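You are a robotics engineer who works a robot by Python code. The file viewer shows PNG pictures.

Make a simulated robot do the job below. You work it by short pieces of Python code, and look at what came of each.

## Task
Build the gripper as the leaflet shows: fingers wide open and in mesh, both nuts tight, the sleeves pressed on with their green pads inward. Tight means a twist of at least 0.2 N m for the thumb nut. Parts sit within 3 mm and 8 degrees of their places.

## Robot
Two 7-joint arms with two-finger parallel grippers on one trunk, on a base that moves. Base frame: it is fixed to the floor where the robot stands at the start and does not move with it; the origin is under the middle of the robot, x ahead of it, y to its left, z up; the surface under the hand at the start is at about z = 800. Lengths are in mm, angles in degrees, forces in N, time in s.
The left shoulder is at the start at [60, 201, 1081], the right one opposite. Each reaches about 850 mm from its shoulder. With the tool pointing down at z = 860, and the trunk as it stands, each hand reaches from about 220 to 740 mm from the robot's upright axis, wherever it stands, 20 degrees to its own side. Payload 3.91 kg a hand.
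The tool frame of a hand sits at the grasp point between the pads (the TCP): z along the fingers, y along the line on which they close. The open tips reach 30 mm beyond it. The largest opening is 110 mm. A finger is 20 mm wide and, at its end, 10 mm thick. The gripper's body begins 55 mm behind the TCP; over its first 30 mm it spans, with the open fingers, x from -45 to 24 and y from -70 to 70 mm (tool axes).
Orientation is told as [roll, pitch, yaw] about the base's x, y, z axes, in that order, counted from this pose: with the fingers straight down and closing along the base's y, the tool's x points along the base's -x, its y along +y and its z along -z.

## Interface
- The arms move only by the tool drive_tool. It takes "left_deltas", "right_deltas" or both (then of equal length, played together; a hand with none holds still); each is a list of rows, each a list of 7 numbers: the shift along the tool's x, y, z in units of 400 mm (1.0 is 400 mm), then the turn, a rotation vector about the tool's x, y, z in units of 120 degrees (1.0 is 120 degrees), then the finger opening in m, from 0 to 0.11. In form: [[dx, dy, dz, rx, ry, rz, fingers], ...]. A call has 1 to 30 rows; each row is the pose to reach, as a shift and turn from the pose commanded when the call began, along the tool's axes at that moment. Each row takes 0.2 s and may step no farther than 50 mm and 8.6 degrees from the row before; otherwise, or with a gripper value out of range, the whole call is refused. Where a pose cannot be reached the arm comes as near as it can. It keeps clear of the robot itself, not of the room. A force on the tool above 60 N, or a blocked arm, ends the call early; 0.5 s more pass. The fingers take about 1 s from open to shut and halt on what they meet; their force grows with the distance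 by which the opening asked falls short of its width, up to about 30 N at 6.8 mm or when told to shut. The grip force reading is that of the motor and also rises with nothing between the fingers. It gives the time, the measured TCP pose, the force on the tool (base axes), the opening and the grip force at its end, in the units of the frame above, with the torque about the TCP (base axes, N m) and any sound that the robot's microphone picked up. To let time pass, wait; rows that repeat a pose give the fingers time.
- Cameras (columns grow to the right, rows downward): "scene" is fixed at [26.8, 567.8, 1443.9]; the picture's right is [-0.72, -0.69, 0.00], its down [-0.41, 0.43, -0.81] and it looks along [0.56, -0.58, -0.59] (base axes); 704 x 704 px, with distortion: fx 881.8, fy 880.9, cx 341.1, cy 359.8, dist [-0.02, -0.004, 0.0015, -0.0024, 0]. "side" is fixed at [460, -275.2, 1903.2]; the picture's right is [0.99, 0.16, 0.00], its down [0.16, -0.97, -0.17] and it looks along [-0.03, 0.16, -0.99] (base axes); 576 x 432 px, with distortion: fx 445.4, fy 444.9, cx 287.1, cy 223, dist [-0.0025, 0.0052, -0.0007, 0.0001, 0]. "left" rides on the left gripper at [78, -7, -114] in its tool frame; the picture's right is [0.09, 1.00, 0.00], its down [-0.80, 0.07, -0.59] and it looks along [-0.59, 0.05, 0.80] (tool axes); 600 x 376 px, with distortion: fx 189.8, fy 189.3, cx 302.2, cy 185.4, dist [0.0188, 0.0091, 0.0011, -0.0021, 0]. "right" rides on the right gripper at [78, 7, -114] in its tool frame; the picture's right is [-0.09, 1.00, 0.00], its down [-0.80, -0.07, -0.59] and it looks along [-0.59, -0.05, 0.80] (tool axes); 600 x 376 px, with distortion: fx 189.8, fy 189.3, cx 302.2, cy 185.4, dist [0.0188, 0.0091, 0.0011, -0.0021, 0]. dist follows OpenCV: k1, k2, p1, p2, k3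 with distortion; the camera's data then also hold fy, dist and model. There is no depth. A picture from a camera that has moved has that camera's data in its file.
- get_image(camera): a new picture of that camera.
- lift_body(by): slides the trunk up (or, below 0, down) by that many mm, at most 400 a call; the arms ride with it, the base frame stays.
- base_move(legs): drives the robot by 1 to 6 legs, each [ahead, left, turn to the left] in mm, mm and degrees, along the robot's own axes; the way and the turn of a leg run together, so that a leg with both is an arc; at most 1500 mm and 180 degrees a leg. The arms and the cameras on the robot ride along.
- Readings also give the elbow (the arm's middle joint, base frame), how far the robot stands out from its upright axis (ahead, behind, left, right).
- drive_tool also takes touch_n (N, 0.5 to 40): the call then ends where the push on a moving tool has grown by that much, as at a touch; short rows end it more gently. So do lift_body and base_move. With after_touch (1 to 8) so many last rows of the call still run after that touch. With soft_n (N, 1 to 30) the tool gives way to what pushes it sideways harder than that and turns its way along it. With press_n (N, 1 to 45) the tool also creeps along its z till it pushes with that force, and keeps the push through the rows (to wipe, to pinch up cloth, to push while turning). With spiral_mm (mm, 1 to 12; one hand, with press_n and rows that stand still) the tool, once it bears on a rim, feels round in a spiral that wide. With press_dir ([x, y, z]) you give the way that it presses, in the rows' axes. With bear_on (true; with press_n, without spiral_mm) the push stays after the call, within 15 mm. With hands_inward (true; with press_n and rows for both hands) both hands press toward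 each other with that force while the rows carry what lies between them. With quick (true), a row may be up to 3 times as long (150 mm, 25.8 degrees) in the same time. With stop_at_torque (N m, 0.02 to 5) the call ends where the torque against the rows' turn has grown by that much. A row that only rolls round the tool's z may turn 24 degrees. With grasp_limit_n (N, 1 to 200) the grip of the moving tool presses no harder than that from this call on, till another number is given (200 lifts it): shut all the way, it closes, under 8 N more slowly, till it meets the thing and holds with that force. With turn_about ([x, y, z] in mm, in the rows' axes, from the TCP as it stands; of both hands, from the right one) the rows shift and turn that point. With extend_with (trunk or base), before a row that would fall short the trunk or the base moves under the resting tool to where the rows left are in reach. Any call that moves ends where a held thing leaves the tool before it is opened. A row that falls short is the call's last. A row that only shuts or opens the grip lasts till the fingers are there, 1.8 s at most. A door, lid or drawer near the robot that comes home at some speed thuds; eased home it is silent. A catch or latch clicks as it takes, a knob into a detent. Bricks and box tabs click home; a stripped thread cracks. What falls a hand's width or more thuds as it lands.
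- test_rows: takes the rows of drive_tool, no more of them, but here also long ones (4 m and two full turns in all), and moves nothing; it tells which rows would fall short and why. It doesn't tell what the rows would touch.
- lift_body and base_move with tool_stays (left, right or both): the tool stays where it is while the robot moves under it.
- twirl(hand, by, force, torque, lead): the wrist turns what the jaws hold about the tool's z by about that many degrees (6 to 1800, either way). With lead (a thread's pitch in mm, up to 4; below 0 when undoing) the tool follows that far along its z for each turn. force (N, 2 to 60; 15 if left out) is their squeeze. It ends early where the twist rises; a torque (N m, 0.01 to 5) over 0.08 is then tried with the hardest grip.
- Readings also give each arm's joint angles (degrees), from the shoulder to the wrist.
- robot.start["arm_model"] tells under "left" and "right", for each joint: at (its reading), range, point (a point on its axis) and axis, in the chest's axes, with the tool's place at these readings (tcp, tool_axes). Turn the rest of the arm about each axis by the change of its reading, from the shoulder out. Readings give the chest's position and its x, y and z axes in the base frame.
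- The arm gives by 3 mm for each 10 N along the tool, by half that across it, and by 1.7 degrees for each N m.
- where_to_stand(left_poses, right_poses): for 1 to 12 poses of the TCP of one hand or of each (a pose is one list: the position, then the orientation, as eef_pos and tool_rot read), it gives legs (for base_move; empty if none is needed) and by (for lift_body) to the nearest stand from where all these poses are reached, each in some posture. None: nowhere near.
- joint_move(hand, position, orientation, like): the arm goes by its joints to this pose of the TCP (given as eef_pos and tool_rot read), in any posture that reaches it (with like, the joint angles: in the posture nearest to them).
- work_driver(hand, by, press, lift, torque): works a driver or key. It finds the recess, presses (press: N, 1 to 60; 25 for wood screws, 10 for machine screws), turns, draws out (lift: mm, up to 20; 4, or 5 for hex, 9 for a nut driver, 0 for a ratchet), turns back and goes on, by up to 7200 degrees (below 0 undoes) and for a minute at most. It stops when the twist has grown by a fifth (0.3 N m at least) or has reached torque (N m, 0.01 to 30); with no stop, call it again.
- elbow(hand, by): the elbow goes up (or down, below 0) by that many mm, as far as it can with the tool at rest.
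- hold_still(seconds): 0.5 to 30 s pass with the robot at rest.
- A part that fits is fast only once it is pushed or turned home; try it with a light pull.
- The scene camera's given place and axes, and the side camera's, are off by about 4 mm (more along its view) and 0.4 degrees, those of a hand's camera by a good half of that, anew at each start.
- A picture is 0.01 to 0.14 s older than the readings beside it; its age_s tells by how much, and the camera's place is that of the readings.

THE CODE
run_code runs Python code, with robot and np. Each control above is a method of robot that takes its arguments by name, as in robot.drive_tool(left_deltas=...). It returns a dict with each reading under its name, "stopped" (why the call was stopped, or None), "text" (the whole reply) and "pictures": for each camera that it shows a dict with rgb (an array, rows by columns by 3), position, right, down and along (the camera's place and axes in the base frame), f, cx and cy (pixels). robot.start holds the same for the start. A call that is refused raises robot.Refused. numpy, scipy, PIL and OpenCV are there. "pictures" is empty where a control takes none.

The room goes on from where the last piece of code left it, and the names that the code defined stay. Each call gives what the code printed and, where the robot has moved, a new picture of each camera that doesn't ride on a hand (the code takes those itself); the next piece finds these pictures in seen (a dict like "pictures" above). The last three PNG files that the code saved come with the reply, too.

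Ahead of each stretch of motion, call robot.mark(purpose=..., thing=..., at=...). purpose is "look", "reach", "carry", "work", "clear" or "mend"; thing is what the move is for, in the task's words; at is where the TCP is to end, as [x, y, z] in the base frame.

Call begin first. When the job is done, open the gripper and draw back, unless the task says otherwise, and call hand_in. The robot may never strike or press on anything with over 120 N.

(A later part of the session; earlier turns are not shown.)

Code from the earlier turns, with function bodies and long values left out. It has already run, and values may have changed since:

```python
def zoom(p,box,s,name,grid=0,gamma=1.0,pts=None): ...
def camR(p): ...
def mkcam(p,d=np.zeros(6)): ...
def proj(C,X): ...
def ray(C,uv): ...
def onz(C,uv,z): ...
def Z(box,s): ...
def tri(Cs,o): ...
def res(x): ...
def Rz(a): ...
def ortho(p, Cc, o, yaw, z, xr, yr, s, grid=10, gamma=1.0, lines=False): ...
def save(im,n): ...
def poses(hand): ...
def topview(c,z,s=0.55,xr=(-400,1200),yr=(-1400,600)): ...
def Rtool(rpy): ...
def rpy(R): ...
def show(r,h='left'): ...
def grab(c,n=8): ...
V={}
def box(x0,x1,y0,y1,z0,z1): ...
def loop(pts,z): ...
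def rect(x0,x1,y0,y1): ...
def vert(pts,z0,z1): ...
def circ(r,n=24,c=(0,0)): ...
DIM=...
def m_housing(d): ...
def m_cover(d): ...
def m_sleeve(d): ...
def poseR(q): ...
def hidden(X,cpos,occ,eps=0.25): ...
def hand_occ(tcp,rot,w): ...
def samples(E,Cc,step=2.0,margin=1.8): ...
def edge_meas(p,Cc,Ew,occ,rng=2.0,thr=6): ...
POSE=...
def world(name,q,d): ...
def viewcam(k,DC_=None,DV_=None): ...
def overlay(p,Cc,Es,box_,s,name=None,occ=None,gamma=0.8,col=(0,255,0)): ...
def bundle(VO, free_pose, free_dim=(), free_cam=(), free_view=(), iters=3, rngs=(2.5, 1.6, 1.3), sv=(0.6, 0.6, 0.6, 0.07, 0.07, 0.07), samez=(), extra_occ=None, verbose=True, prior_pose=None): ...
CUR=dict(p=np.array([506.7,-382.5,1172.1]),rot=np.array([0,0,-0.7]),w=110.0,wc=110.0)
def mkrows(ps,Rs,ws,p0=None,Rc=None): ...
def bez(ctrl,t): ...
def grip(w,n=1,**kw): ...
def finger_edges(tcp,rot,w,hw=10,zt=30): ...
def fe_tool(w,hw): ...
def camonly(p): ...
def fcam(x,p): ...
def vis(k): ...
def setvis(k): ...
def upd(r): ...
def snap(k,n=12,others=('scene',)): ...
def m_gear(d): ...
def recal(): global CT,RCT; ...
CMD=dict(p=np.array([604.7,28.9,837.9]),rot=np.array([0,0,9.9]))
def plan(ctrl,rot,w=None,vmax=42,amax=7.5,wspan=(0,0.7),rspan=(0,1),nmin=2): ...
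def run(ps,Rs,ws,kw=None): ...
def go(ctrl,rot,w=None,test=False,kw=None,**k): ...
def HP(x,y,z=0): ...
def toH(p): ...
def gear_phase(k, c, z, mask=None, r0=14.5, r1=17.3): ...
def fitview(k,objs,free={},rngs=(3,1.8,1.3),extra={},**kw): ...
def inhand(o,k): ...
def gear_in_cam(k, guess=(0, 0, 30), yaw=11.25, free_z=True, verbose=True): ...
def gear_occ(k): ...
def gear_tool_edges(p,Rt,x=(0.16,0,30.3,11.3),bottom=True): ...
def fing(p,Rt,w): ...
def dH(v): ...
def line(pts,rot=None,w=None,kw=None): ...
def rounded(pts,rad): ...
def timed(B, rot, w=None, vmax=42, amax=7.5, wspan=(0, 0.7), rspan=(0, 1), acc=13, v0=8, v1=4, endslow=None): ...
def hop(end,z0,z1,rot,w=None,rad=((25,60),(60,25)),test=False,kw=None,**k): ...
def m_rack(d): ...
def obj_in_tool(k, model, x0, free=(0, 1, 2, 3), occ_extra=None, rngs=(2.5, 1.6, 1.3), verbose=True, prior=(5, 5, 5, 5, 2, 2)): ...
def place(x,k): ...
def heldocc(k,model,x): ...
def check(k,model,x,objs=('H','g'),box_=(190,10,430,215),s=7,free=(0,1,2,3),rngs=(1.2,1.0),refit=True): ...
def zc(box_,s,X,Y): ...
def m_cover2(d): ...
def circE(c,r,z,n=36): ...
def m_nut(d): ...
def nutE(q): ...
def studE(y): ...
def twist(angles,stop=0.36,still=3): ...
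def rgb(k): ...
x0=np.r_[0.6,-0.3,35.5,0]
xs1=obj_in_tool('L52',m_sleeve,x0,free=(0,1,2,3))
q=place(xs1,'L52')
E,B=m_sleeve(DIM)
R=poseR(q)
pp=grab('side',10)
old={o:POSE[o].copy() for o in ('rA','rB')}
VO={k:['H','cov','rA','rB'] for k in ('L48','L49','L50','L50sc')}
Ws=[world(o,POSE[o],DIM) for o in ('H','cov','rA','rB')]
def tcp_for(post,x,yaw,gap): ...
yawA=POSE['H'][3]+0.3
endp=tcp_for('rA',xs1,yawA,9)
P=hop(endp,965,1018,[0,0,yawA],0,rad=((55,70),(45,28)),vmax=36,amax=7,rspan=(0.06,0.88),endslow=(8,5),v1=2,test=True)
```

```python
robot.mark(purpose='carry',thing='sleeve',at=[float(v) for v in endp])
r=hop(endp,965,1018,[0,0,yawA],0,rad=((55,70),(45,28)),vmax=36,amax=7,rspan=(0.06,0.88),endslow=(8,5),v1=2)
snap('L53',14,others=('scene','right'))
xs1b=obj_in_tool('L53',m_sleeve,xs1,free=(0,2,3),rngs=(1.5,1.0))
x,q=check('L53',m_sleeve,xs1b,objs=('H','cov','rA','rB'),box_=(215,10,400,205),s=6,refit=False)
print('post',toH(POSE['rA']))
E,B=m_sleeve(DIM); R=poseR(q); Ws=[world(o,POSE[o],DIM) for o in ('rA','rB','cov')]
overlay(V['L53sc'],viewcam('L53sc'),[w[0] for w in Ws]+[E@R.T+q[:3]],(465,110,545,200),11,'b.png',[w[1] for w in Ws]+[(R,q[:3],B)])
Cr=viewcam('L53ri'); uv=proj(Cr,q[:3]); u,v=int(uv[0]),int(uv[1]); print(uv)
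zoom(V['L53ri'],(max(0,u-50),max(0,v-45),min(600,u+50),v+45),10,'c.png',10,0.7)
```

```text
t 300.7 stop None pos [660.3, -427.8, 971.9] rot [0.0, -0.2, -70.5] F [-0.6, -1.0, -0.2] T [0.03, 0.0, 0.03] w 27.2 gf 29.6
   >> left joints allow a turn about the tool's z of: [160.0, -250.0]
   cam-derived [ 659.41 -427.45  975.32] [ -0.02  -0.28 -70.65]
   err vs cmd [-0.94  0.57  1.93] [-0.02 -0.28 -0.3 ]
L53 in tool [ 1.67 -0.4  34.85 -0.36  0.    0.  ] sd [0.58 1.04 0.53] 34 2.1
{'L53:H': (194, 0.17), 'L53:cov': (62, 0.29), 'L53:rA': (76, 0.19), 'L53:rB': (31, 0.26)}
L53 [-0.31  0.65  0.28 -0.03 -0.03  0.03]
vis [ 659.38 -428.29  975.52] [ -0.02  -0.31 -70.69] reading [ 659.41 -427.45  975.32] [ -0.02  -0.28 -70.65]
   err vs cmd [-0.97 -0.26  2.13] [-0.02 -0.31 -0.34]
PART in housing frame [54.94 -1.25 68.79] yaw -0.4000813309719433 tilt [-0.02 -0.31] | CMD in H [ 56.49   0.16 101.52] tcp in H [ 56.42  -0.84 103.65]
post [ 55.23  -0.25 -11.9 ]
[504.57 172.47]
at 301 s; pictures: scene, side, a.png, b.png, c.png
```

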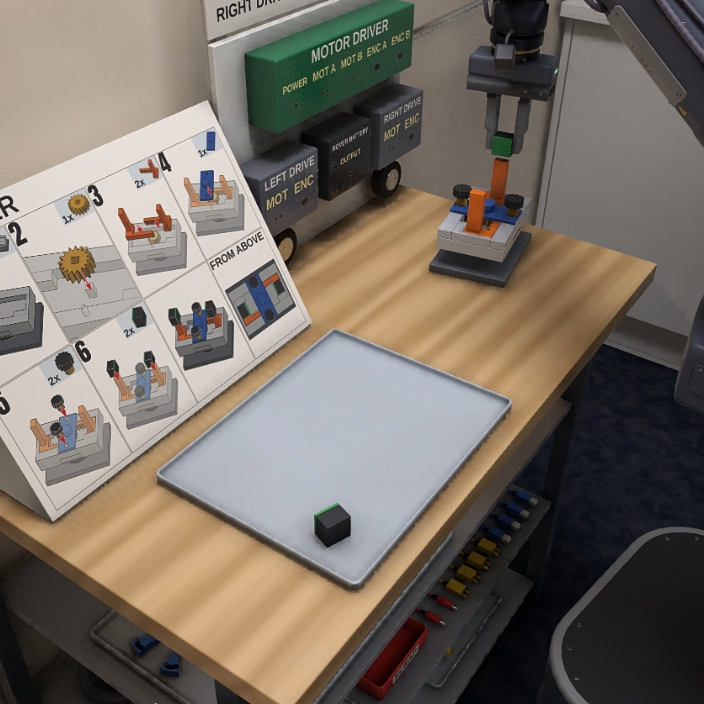

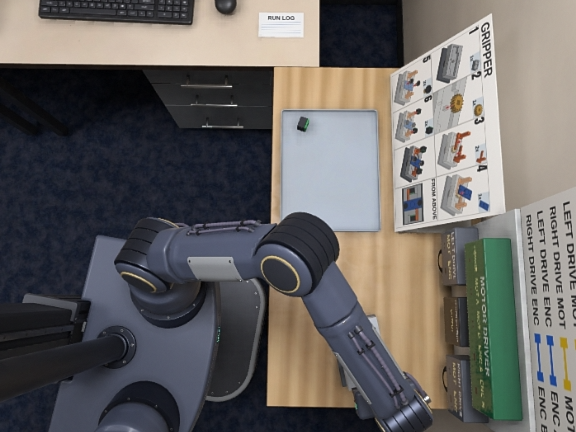

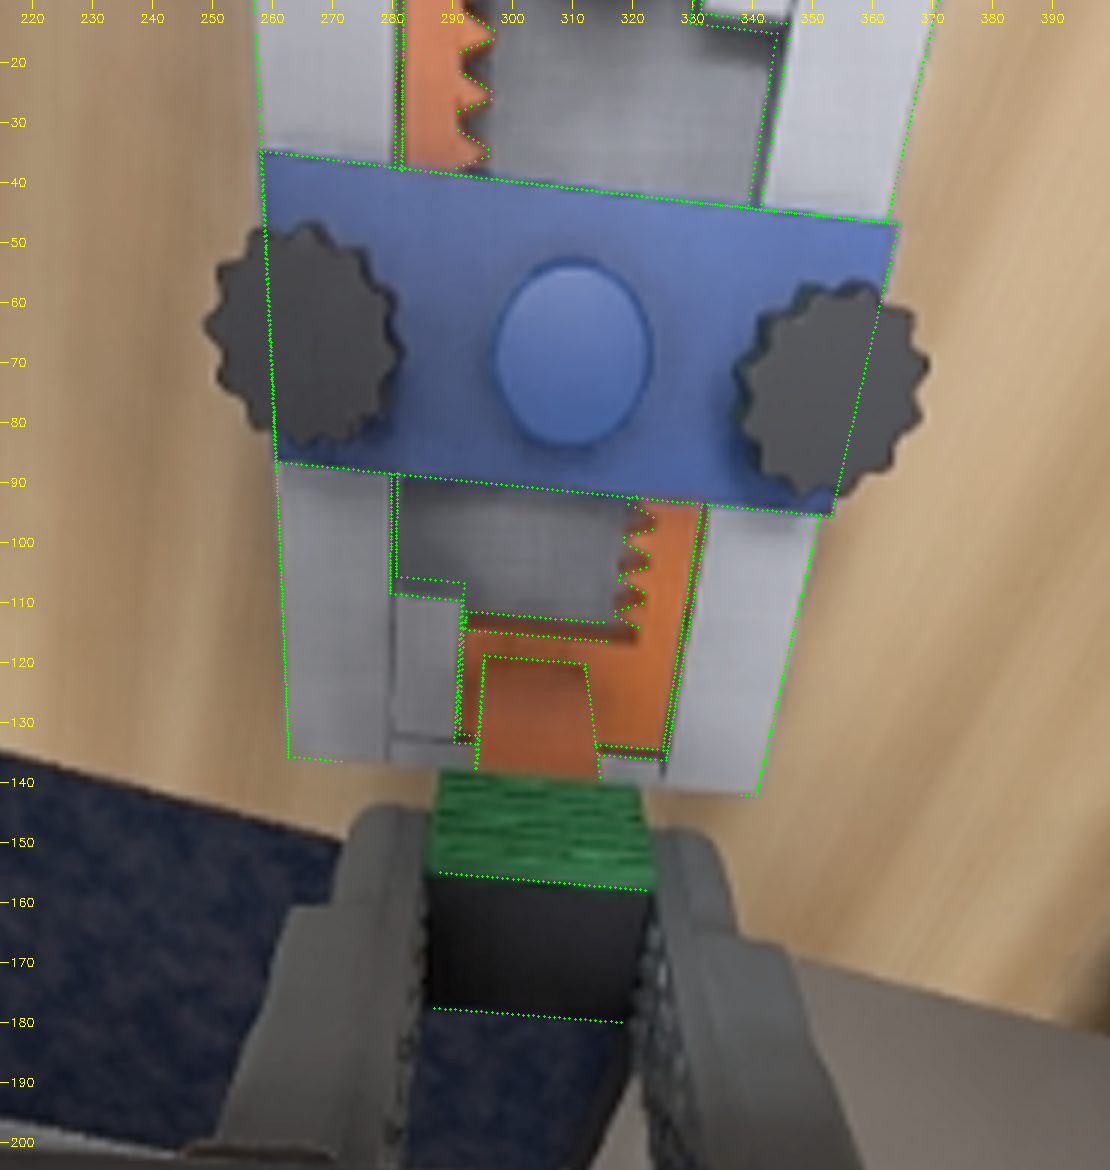

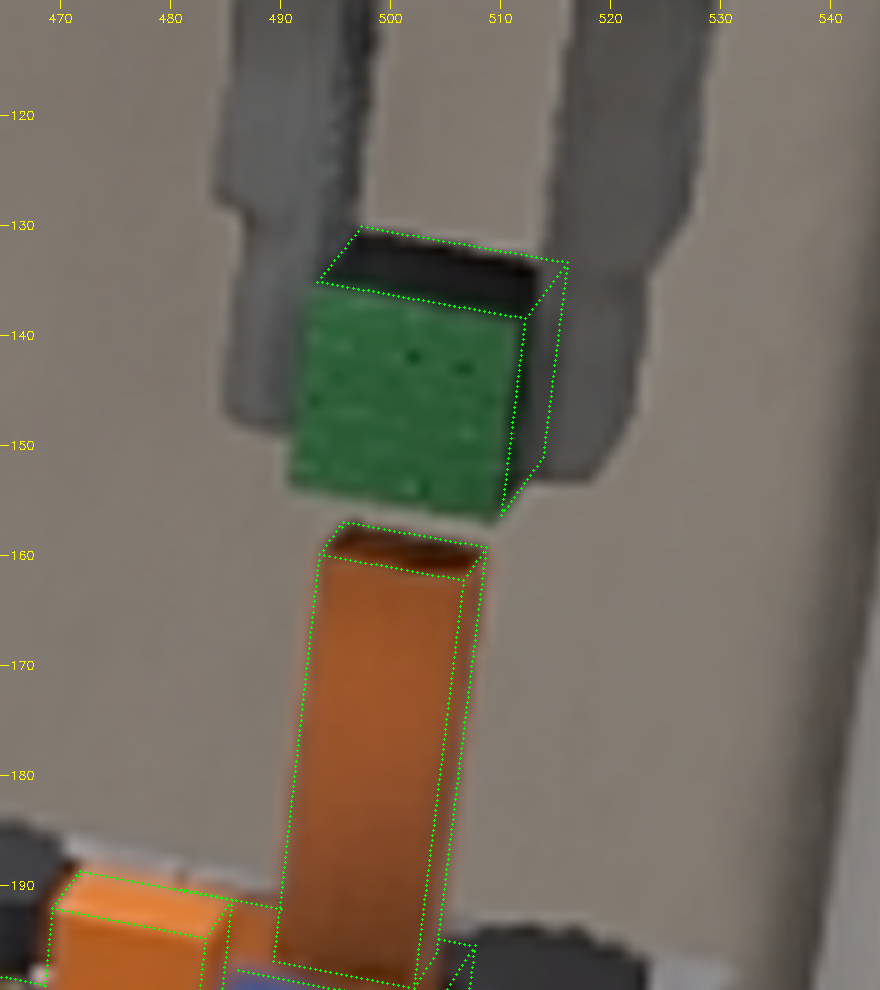

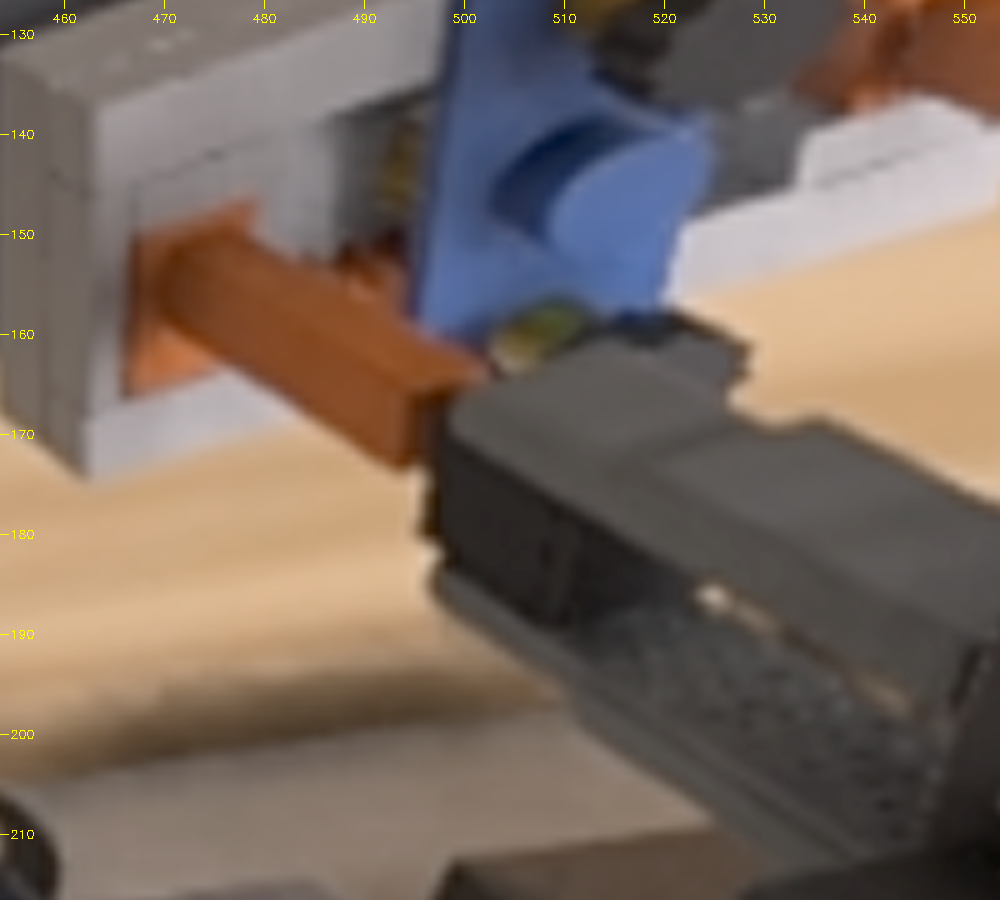

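```python
c0=CMD['p'].copy(); d=dH([0.1,0.85,0]); print(d)
rot=CMD['rot']+[0,0.25,0.6]
d=d+np.array([0.25*np.pi/180*35,0,0])*1.0   # pitch change moves the sleeve's mouth
pts=[c0+d*min(1,(i+1)/2)+[0,0,-z] for i,z in enumerate([3,6,8.5,10.5,12.5,14.5,17,20,23,26,29,31.5,33.5,35.5,37.5])]
robot.mark(purpose='work',thing='sleeve',at=[float(v) for v in pts[-1]])
r=line(pts,rot,0,kw=dict(touch_n=8)); print(r['text'][:400])
snap('L54',14,others=('scene','right'))
xs1c=obj_in_tool('L54',m_sleeve,xs1b,free=(0,2,3),rngs=(1.5,1.0))
x,q=check('L54',m_sleeve,xs1c,objs=('H','cov','rA','rB'),box_=(215,10,400,205),s=5,refit=False)
E,B=m_sleeve(DIM); R=poseR(q); Ws=[world(o,POSE[o],DIM) for o in ('rA','rB','cov')]
overlay(V['L54sc'],viewcam('L54sc'),[w[0] for w in Ws]+[E@R.T+q[:3]],(465,120,545,210),11,'b.png',[w[1] for w in Ws]+[(R,q[:3],B)])
```

```text
[0.84 0.19 0.  ]
t 302.9 stop stopped in row 8 (left hand): the force on the tool changed by as much as was asked; the commanded pose now lies on the row's line, as far along as the tool got pos [662.4, -428.2, 961.1] rot [-0.2, -0.1, -69.6] F [0.1, 0.6, -1.2] T [-0.05, 0.02, -0.02] w 27.2 gf 30.3
   >> left joints allow a turn about the tool's z of: [160.0, -250.0]
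   >> stopped in row 8 (left hand): the force on the tool changed by as much as was asked; the commanded pose now lies on the row's line, as far along as the tool got
   cam-derived [ 661.96 -427.52  964.47] [ -0.11  -0.17 -69.59]
   CMD reset to measured
t: 302.9
left_eef_pos: [662.4, -428.2, 961.1]
left_tool_rot: [-0.2, -0.1, -69.6]
left_wrist_force: [0.1, 0.6, -1.2]
left_torque: [-0.05, 0.02, -0.02]
left_gripper_width: 27.2
left_finger_force: 30.3
left_joint angles: [-10.5, 52.6, 21.2, 78.1, -38.3, 66.4, -23.3]
left_elbow: [464.6, -219.1, 1289.7]
right_eef_pos: [528.8, -756.0, 1102.0]
right_tool_rot: [0.1, 0.1, -0.8]
right_wrist_force: [0.1, 0.3
L54 in tool [ 1.65 -0.4  34.9  -0.39  0.    0.  ] sd [0.54 0.95 0.51] 34 2.0
{'L54:H': (196, 0.2), 'L54:cov': (65, 0.34), 'L54:rA': (70, 0.2), 'L54:rB': (32, 0.3)}
L54 [-0.81 -0.41  0.13  0.04 -0.07  0.05]
vis [ 660.95 -427.63  964.06] [ -0.14  -0.13 -69.67] reading [ 661.96 -427.52  964.47] [ -0.11  -0.17 -69.59]
   err vs cmd [-1.02 -0.11 -0.41] [-0.03  0.04 -0.08]
PART in housing frame [54.76  0.35 57.29] yaw 0.589590276719349 tilt [-0.13 -0.13] | CMD in H [56.55  1.85 92.59] tcp in H [56.32  0.86 92.19]
at 303 s; pictures: scene, side, a.png, b.png
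```

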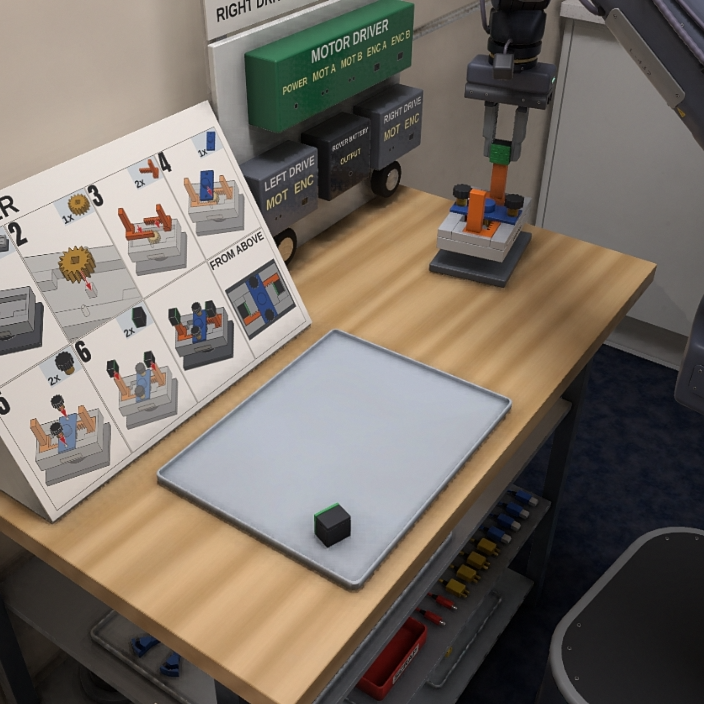

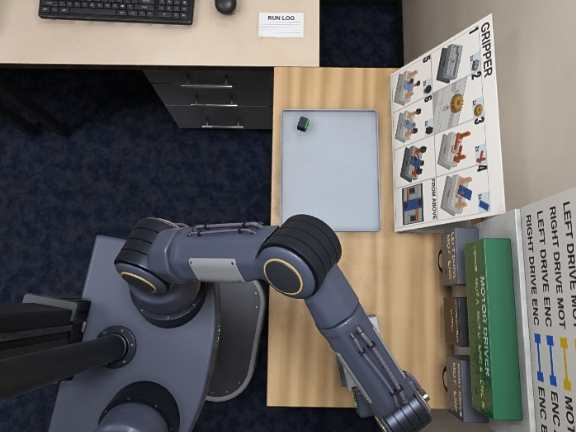

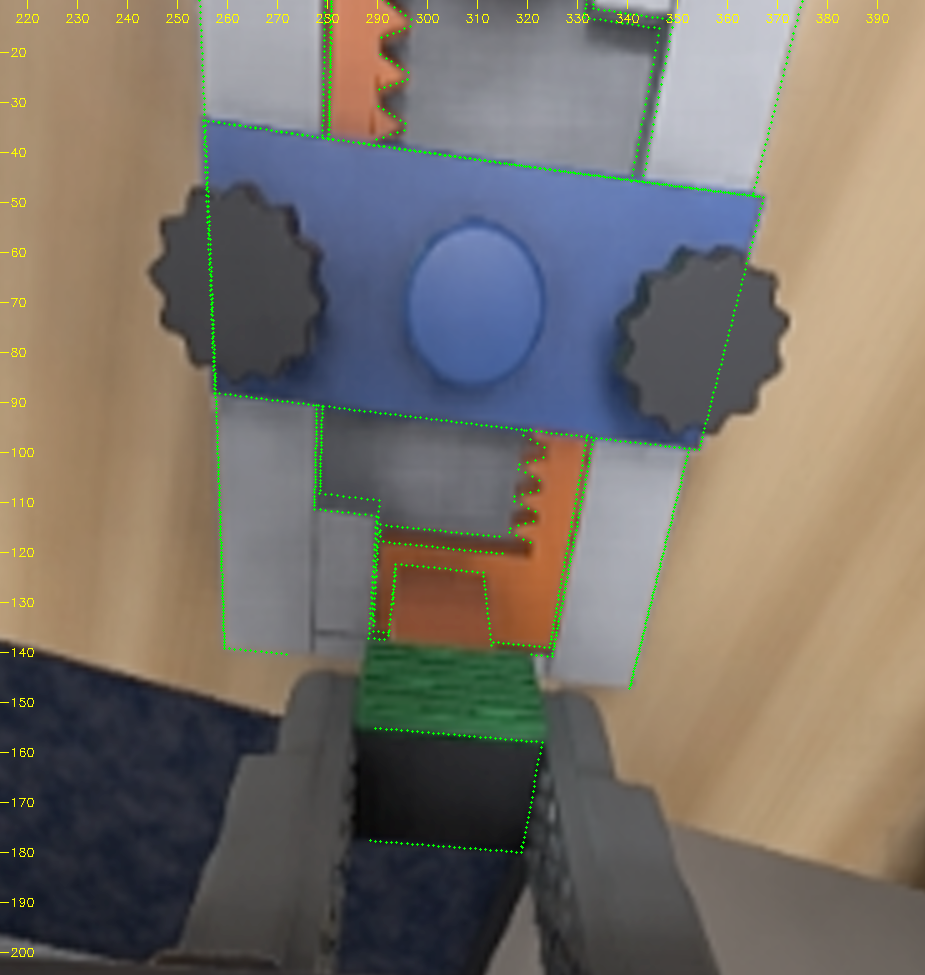

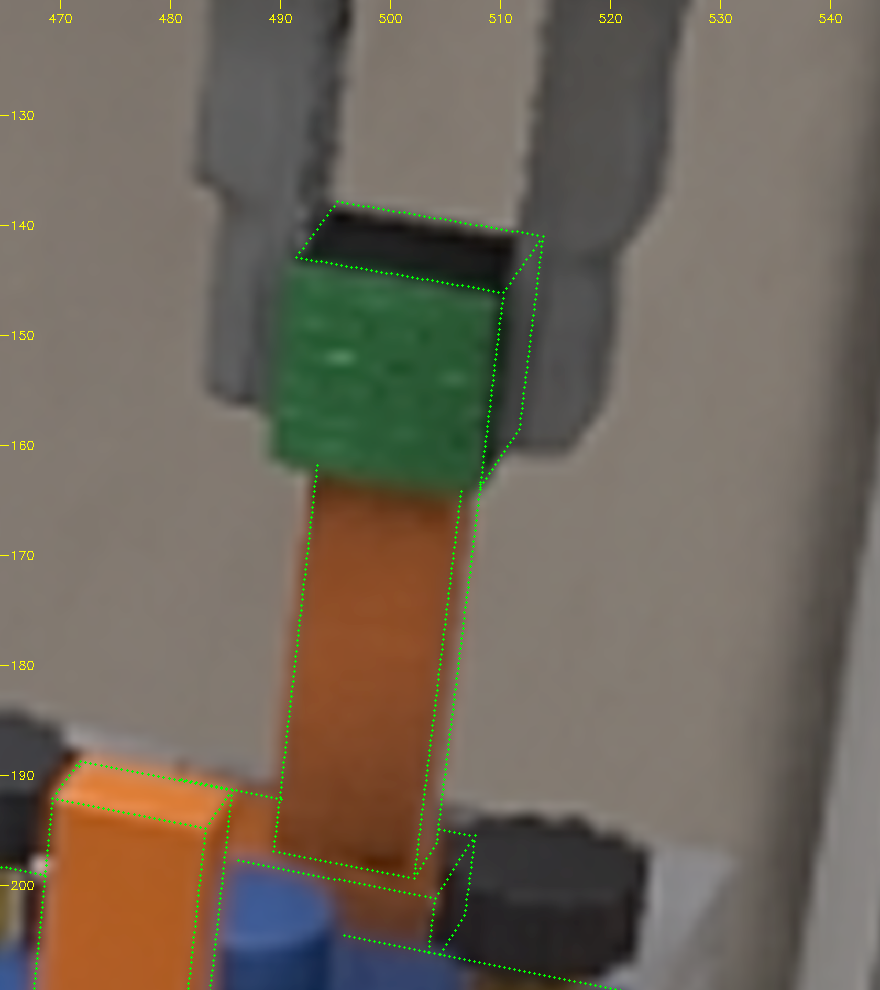

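```python
CMD.update(p=CUR['p'].copy(),rot=CUR['rot'].copy())
c0=CMD['p'].copy(); d=dH([0.35,-0.55,0])
r=line([c0+d],CMD['rot']+[0,0,-0.2],0)
r=robot.drive_tool(left_deltas=[[0,0,0,0,0,0,0.0]]*3,press_n=20,spiral_mm=2); upd(r); print(r['text'][:900])
snap('L55',14,others=('scene','right'))
xs1d=obj_in_tool('L55',m_sleeve,xs1c,free=(0,2,3),rngs=(2.5,1.5,1.0))
x,q=check('L55',m_sleeve,xs1d,objs=('H','cov','rA','rB'),box_=(215,10,400,205),s=5,refit=False)
E,B=m_sleeve(DIM); R=poseR(q); Ws=[world(o,POSE[o],DIM) for o in ('rA','rB','cov')]
overlay(V['L55sc'],viewcam('L55sc'),[w[0] for w in Ws]+[E@R.T+q[:3]],(465,120,545,210),11,'b.png',[w[1] for w in Ws]+[(R,q[:3],B)])
```

```text
t 303.4 stop None pos [660.2, -427.0, 960.2] rot [-0.2, -0.1, -69.6] F [0.5, -0.3, -1.1] T [-0.01, -0.01, 0.0] w 27.2 gf 30.2
   >> left joints allow a turn about the tool's z of: [160.0, -250.0]
   cam-derived [ 660.76 -428.76  962.83] [ -0.15  -0.15 -69.68]
   err vs cmd [ 0.22 -0.62 -1.22] [-0.01 -0.02  0.19]
t 306.2 stop stopped in row 3 (left hand): it sank and bears again, or is held from two sides; the commanded pose is now the measured one pos [659.9, -427.5, 940.2] rot [-0.1, 0.8, -69.7] F [0.2, -0.2, 0.5] T [0.04, -0.02, 0.02] w 27.2 gf 30.7
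   >> left joints allow a turn about the tool's z of: [160.0, -250.0]
   >> the left tool went since the first touch: [0.7, -0.7, 0.4]
   >> heard: snap
   >> stopped in row 3 (left hand): it sank and bears again, or is held from two sides; the commanded pose is now the measured one
   cam-derived [ 661.68 -429.05  943.64] [ -0.13   0.68 -69.73]
t: 306.2
left_eef_pos: [659.9, -427.5, 940.2]
left_tool_rot: [-0.1, 0.8, -69.7]
left_wrist_force: [0.2, -0.2, 0.5]
left_mean force: [-0.38, -0.09, 4.04]
left_torque: [0.04, -0.02, 0.02]
left_gripper_width: 27.2
left_finger_force: 30.7
left_joint angles: [-10.8, 54.6, 19.9, 78.4, -39.2, 64.7, -22.7]
left_elbow: [470.3, -225.2, 1283.1]
right_eef_pos: [529.1, -756.2, 1102.0]
right_tool_rot: [0.1, 0.1, -0.8]
right_wrist_force: [-0.7, -0.2, -0.6]
right_mean force: [0.2, -0.09, 0.01]
right_torque: [0.0, 0.0, -0.02]
right_gripper_width: 110.0
right_finger_force: 0.1
right_joint angles: [-10.6, 6.6, -15.9, 99.8, -19.0, 72.9, 0.3]
right_elbow: [228.0, -754.0, 1401.6]
left joints allow a turn about the tool's z of: [160.0, -250.0]
the left tool went since the first touch: [0.7, -0.7, 0.4]
trunk travel left (down, up): [-526.0, 64.0]
robot x, y, heading: [135.6, -442.5, -0.7]
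stands out: [587.0, 28
L55 in tool [ 1.55 -0.4  35.08 -0.37  0.    0.  ] sd [0.55 0.98 0.52] 33 2.1
{'L55:H': (200, 0.18), 'L55:cov': (71, 0.33), 'L55:rA': (66, 0.59), 'L55:rB': (30, 0.37)}
L55 [-0.25 -0.49 -0.24  0.05 -0.06  0.09]
vis [ 661.05 -428.64  943.47] [ -0.13   0.73 -69.84] reading [ 661.68 -429.05  943.64] [ -0.13   0.68 -69.73]
   err vs cmd [  0.51  -0.49 -20.59] [0.01 0.86 0.02]
PART in housing frame [55.32  0.12 36.54] yaw 0.4417142016970388 tilt [-0.13  0.73] | CMD in H [56.67  0.31 92.19] tcp in H [57.31  0.62 71.6 ]
at 306 s; pictures: scene, side, a.png, b.png
```

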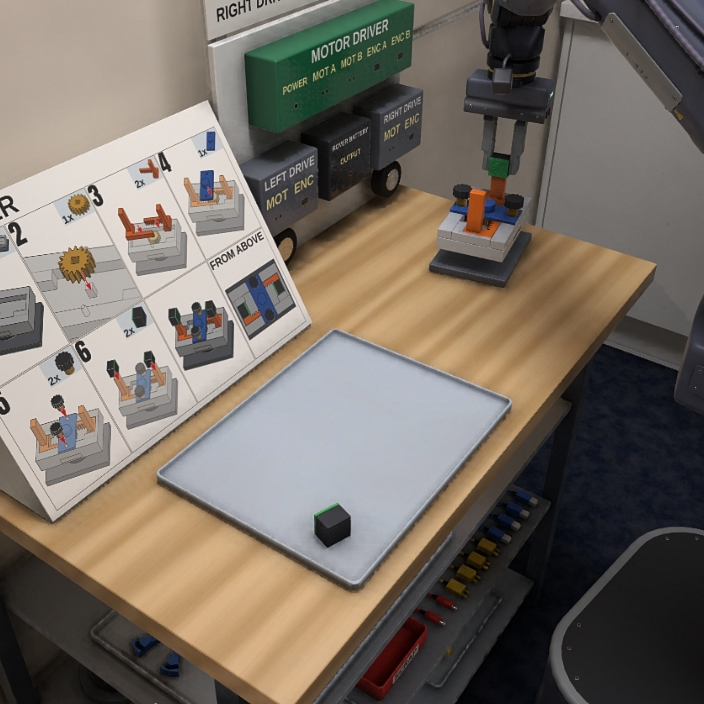

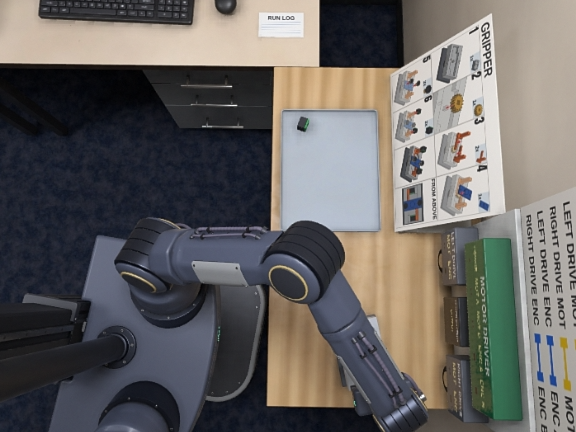

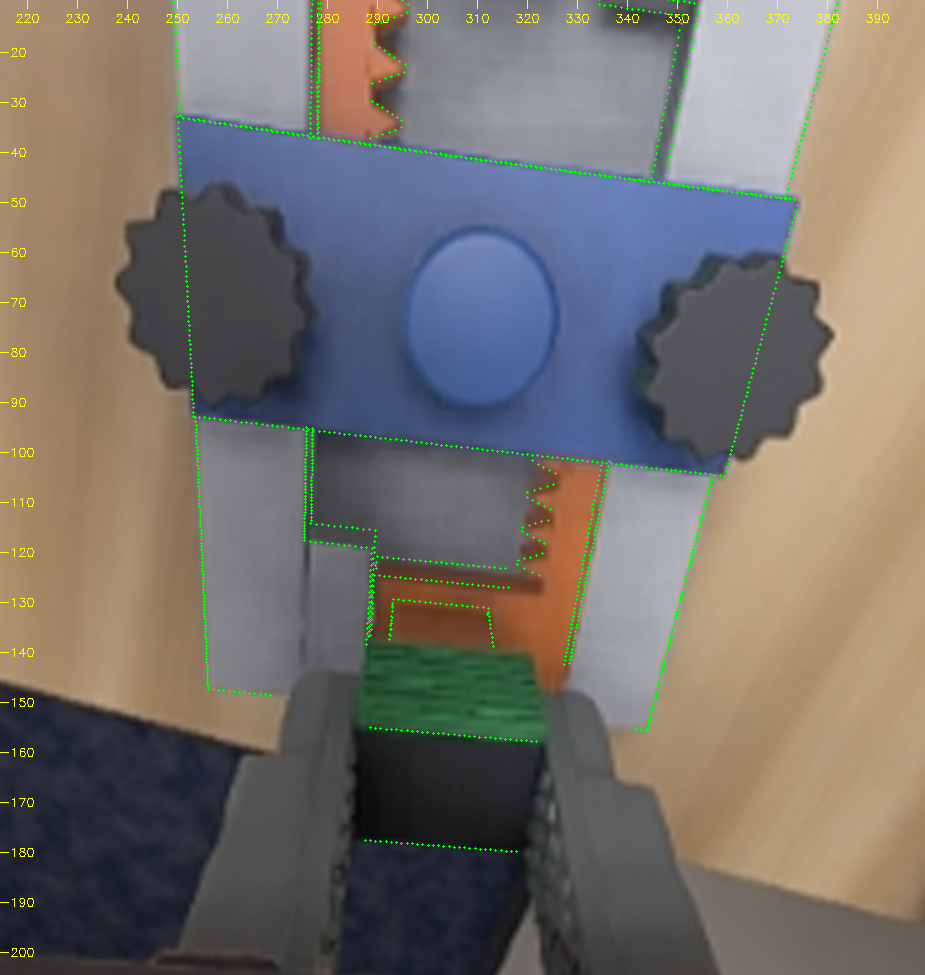

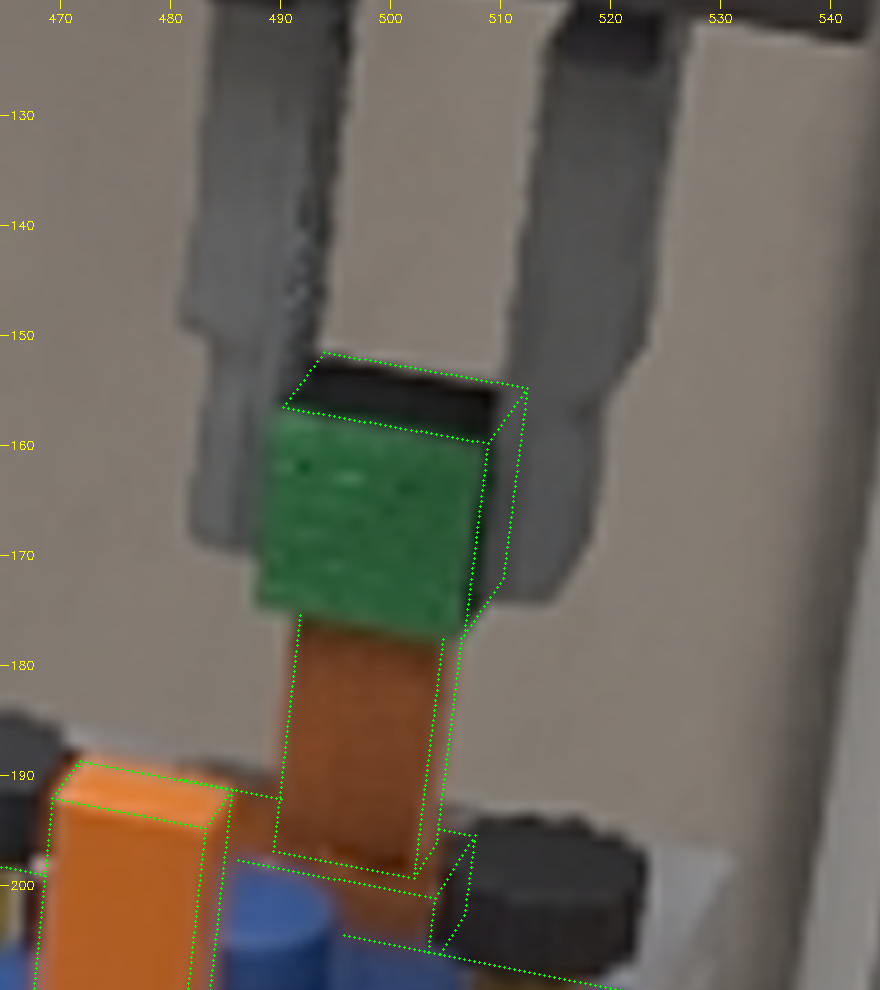

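```python
CMD.update(p=CUR['p'].copy(),rot=CUR['rot'].copy())
c0=CMD['p'].copy()
robot.mark(purpose='work',thing='sleeve',at=[float(v) for v in c0+[0,0,2.4]])
r=line([c0+[0,0,z] for z in (1.2,2.4,2.4,2.4)],None,0); print(r['text'][:330])
snap('L56',14,others=('scene',))
xs1e=obj_in_tool('L56',m_sleeve,xs1d,free=(0,2,3),rngs=(1.5,1.0))
x,q=check('L56',m_sleeve,xs1e,objs=('H','cov','rB'),box_=(215,10,400,205),s=4,refit=False)
```

```text
t 307.0 stop None pos [662.4, -427.9, 940.5] rot [-0.2, 0.7, -69.7] F [0.7, 0.4, -0.8] T [-0.07, 0.05, 0.01] w 27.2 gf 29.9
   >> left joints allow a turn about the tool's z of: [160.0, -250.0]
   cam-derived [ 660.99 -427.17  943.93] [ -0.12   0.68 -69.8 ]
   err vs cmd [-0.06  1.46 -1.94] [ 0.01 -0.05  0.04]
t: 307.0
left_eef_pos: [662.4, -427.9, 940.5]
left_tool_rot: [-0.2, 0.7, -69.7]
left_wrist_force: [0.7, 0.4, -0.8]
left_mean force: [-0.39, 0.42, -1.26]
left_torque: [-0.07, 0.05, 0.01]
left_gripper_width: 27.2
left_finger_force: 29.9
left_joint angles: [-10.7, 54.5, 20.0, 78.4, -39.1, 64.7, -22.8]
left_elbow: [466.6, -225.1, 12
L56 in tool [ 1.52 -0.4  35.15 -0.39  0.    0.  ] sd [0.58 1.02 0.53] 33 2.0
{'L56:H': (209, 0.23), 'L56:cov': (71, 0.26), 'L56:rB': (30, 0.32)}
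L56 [-0.37  0.73  0.57 -0.03 -0.05  0.05]
vis [ 660.97 -428.28  943.93] [ -0.13   0.65 -69.88] reading [ 660.99 -427.17  943.93] [ -0.12   0.68 -69.8 ]
   err vs cmd [-0.08  0.36 -1.94] [-0.   -0.08 -0.03]
PART in housing frame [55.03  0.16 36.93] yaw 0.3805411969380543 tilt [-0.14  0.65] | CMD in H [57.31  0.62 74.  ] tcp in H [56.94  0.67 72.06]
at 307 s; pictures: scene, side, a.png
```

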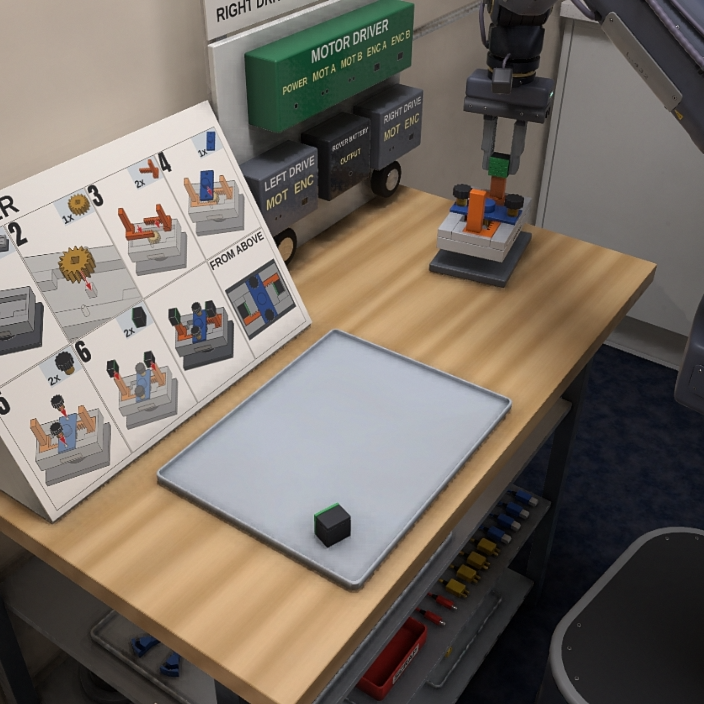

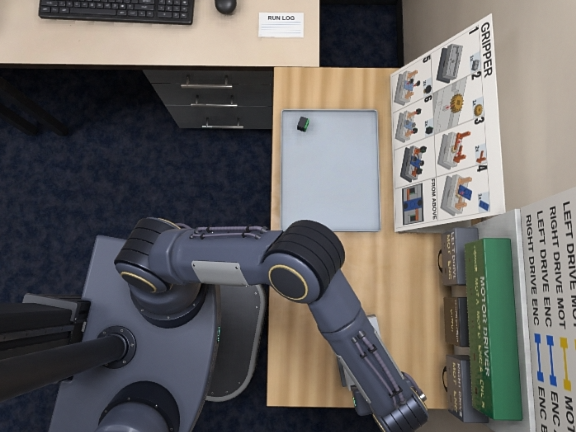

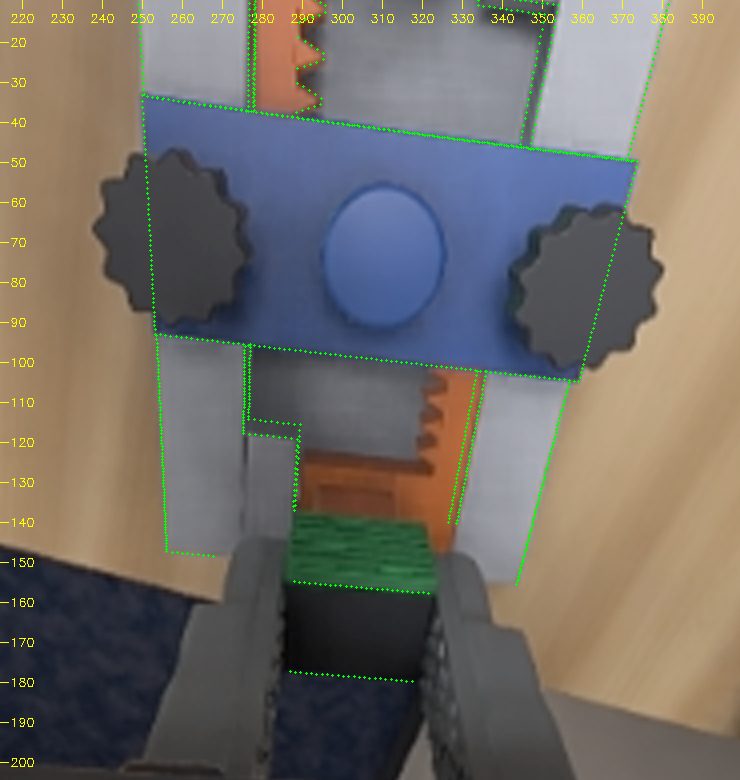

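```python
c0=CMD['p'].copy()
r=line([c0+[0,0,z] for z in (1.1,2.2,2.2,2.2)],None,0); print(r['text'][:330])
snap('L57',14,others=('scene',))
xs1e=obj_in_tool('L57',m_sleeve,xs1d,free=(0,2,3),rngs=(1.5,1.0))
x,q=check('L57',m_sleeve,xs1e,objs=('H','cov','rB'),box_=(215,10,400,205),s=4,refit=False)
a=[zoom(V[k+'sc'],(470,140,535,215),8,None,10,0.8) for k in ('L55','L57')]; save(np.hstack(a),'b.png')
```

```text
t 308.7 stop None pos [660.5, -426.8, 943.0] rot [-0.1, 0.7, -69.8] F [0.3, -0.5, 0.4] T [-0.03, 0.0, 0.05] w 27.2 gf 29.5
   >> left joints allow a turn about the tool's z of: [160.0, -250.0]
   >> heard: pop
   cam-derived [ 661.7  -426.97  946.35] [ -0.03   0.68 -69.7 ]
   err vs cmd [ 0.64  1.67 -1.72] [ 0.1  -0.05  0.15]
t: 308.7
left_eef_pos: [660.5, -426.8, 943.0]
left_tool_rot: [-0.1, 0.7, -69.8]
left_wrist_force: [0.3, -0.5, 0.4]
left_mean force: [-0.3, -0.05, -0.82]
left_torque: [-0.03, 0.0, 0.05]
left_gripper_width: 27.2
left_finger_force: 29.5
left_joint angles: [-10.7, 54.2, 20.0, 78.5, -39.1, 64.8, -22.9]
left_elbow: [465.3, -223.6, 128
L57 in tool [ 1.53 -0.4  35.13 -0.41  0.    0.  ] sd [0.58 1.03 0.53] 33 2.2
{'L57:H': (217, 0.23), 'L57:cov': (70, 0.3), 'L57:rB': (30, 0.27)}
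L57 [-0.68  0.23  0.33 -0.   -0.1   0.1 ]
vis [ 661.05 -427.71  946.22] [ -0.05   0.67 -69.83] reading [ 661.7  -426.97  946.35] [ -0.03   0.68 -69.7 ]
   err vs cmd [-0.01  0.92 -1.85] [ 0.08 -0.06  0.01]
PART in housing frame [54.5   0.46 39.25] yaw 0.40379336332023286 tilt [-0.06  0.67] | CMD in H [57.31  0.62 76.2 ] tcp in H [56.43  0.92 74.35]
at 309 s; pictures: scene, side, a.png, b.png
```

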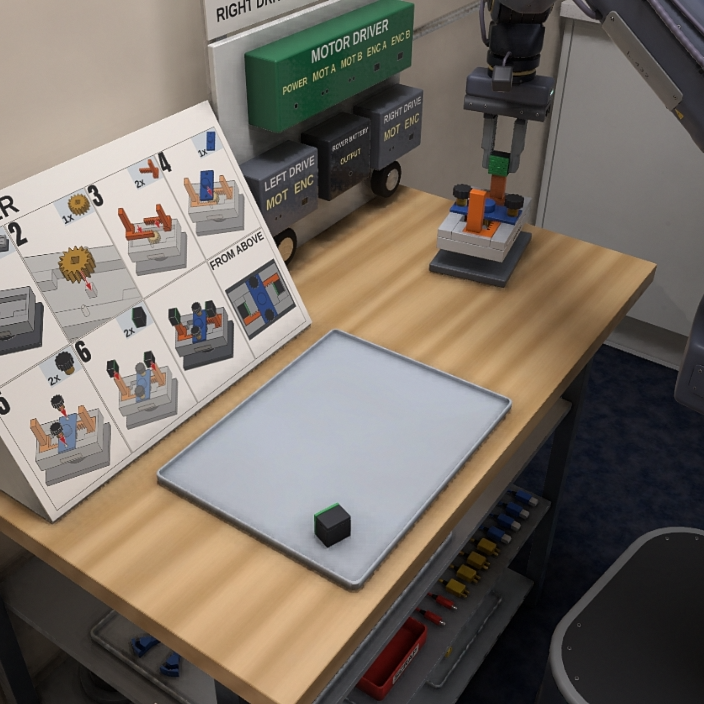

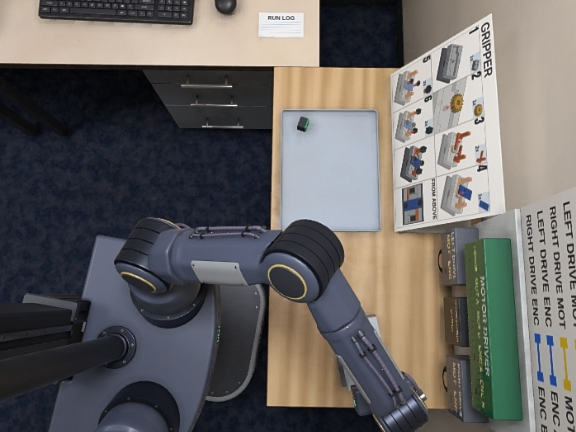

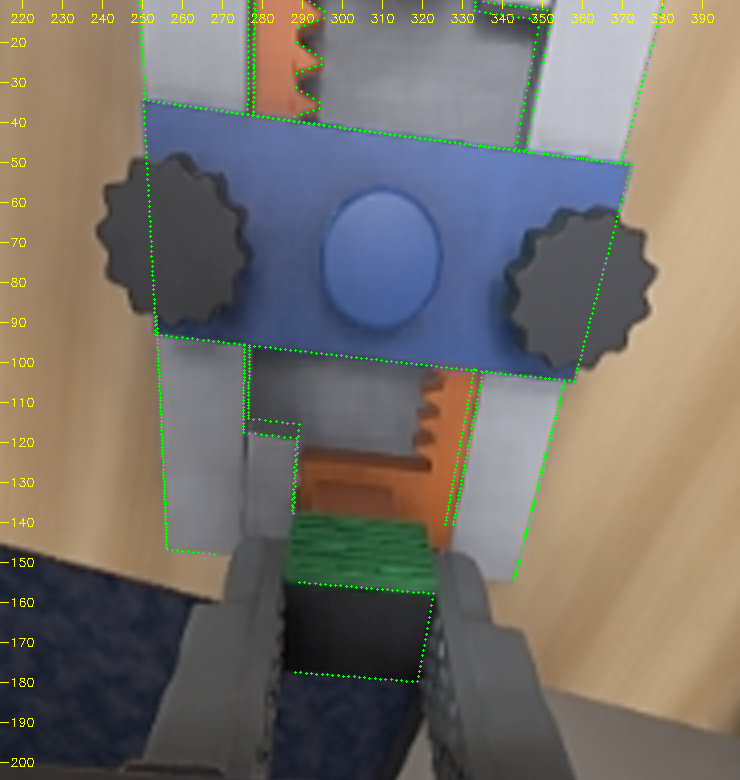

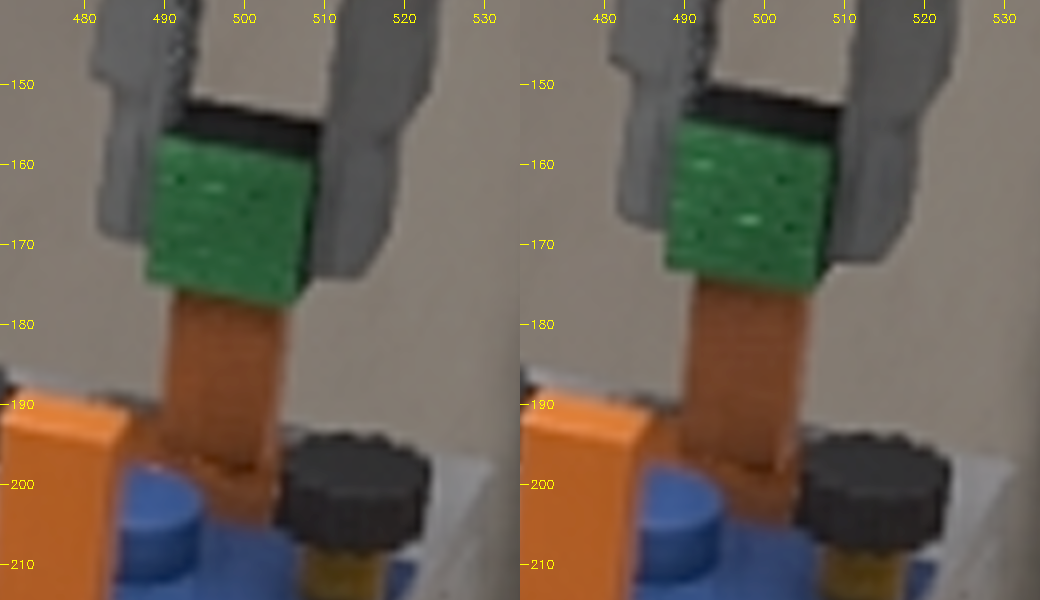

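```python
CMD.update(p=CUR['p'].copy(),rot=CUR['rot'].copy())
c0=CMD['p'].copy(); d=dH([0.5,-0.35,0])+[-0.26,0,0]
robot.mark(purpose='mend',thing='sleeve',at=[float(v) for v in c0+d+[0,0,-3]])
r=line([c0+d]*6,[0,0,-70.1],0,kw=dict(press_n=22)); print(r['text'][:420])
snap('L58',14,others=('scene','right'))
xs1f=obj_in_tool('L58',m_sleeve,xs1d,free=(0,2,3),rngs=(2,1.5,1.0))
x,q=check('L58',m_sleeve,xs1f,objs=('H','cov','rB'),box_=(215,10,400,205),s=4,refit=False)
a=[zoom(V[k+'sc'],(470,140,535,215),8,None,10,0.8) for k in ('L55','L58')]; save(np.hstack(a),'b.png')
```

```text
t 310.0 stop None pos [660.3, -428.1, 940.6] rot [0.1, 0.5, -69.6] F [-2.0, 0.8, 22.1] T [0.38, 0.22, 0.03] w 27.2 gf 29.7
   >> left joints allow a turn about the tool's z of: [160.0, -250.0]
   >> heard: snap
   cam-derived [ 661.53 -426.88  942.87] [  0.16   0.45 -69.76]
   CMD reset to measured
t: 310.0
left_eef_pos: [660.3, -428.1, 940.6]
left_tool_rot: [0.1, 0.5, -69.6]
left_wrist_force: [-2.0, 0.8, 22.1]
left_mean force: [-1.91, 1.77, 21.44]
left_torque: [0.38, 0.22, 0.03]
left_gripper_width: 27.2
left_finger_force: 29.7
left_joint angles: [-10.7, 54.6, 19.8, 78.5, -39.3, 64.1, -22.7]
left_elbow: [467.9, -223.1, 1283.0]
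right_eef_pos: [528.8, -755.8, 1101.3]
right_tool_rot: [0.1, 0.1, -0.8]
right_wrist_f
L58 in tool [ 1.41 -0.4  35.34 -0.45  0.    0.  ] sd [0.6  1.07 0.54] 33 2.3
{'L58:H': (217, 0.25), 'L58:cov': (72, 0.26), 'L58:rB': (31, 0.45)}
L58 [-1.35  0.42  0.31 -0.   -0.1   0.04]
vis [ 660.33 -428.03  942.86] [  0.11   0.45 -69.84] reading [ 661.53 -426.88  942.87] [  0.16   0.45 -69.76]
   err vs cmd [-1.19 -1.14 -0.01] [-0.05 -0.01 -0.09]
PART in housing frame [54.81 -0.21 35.66] yaw 0.3588592622267015 tilt [0.1  0.45] | CMD in H [55.81  1.65 70.99] tcp in H [56.49  0.15 70.99]
at 310 s; pictures: scene, side, a.png, b.png
```

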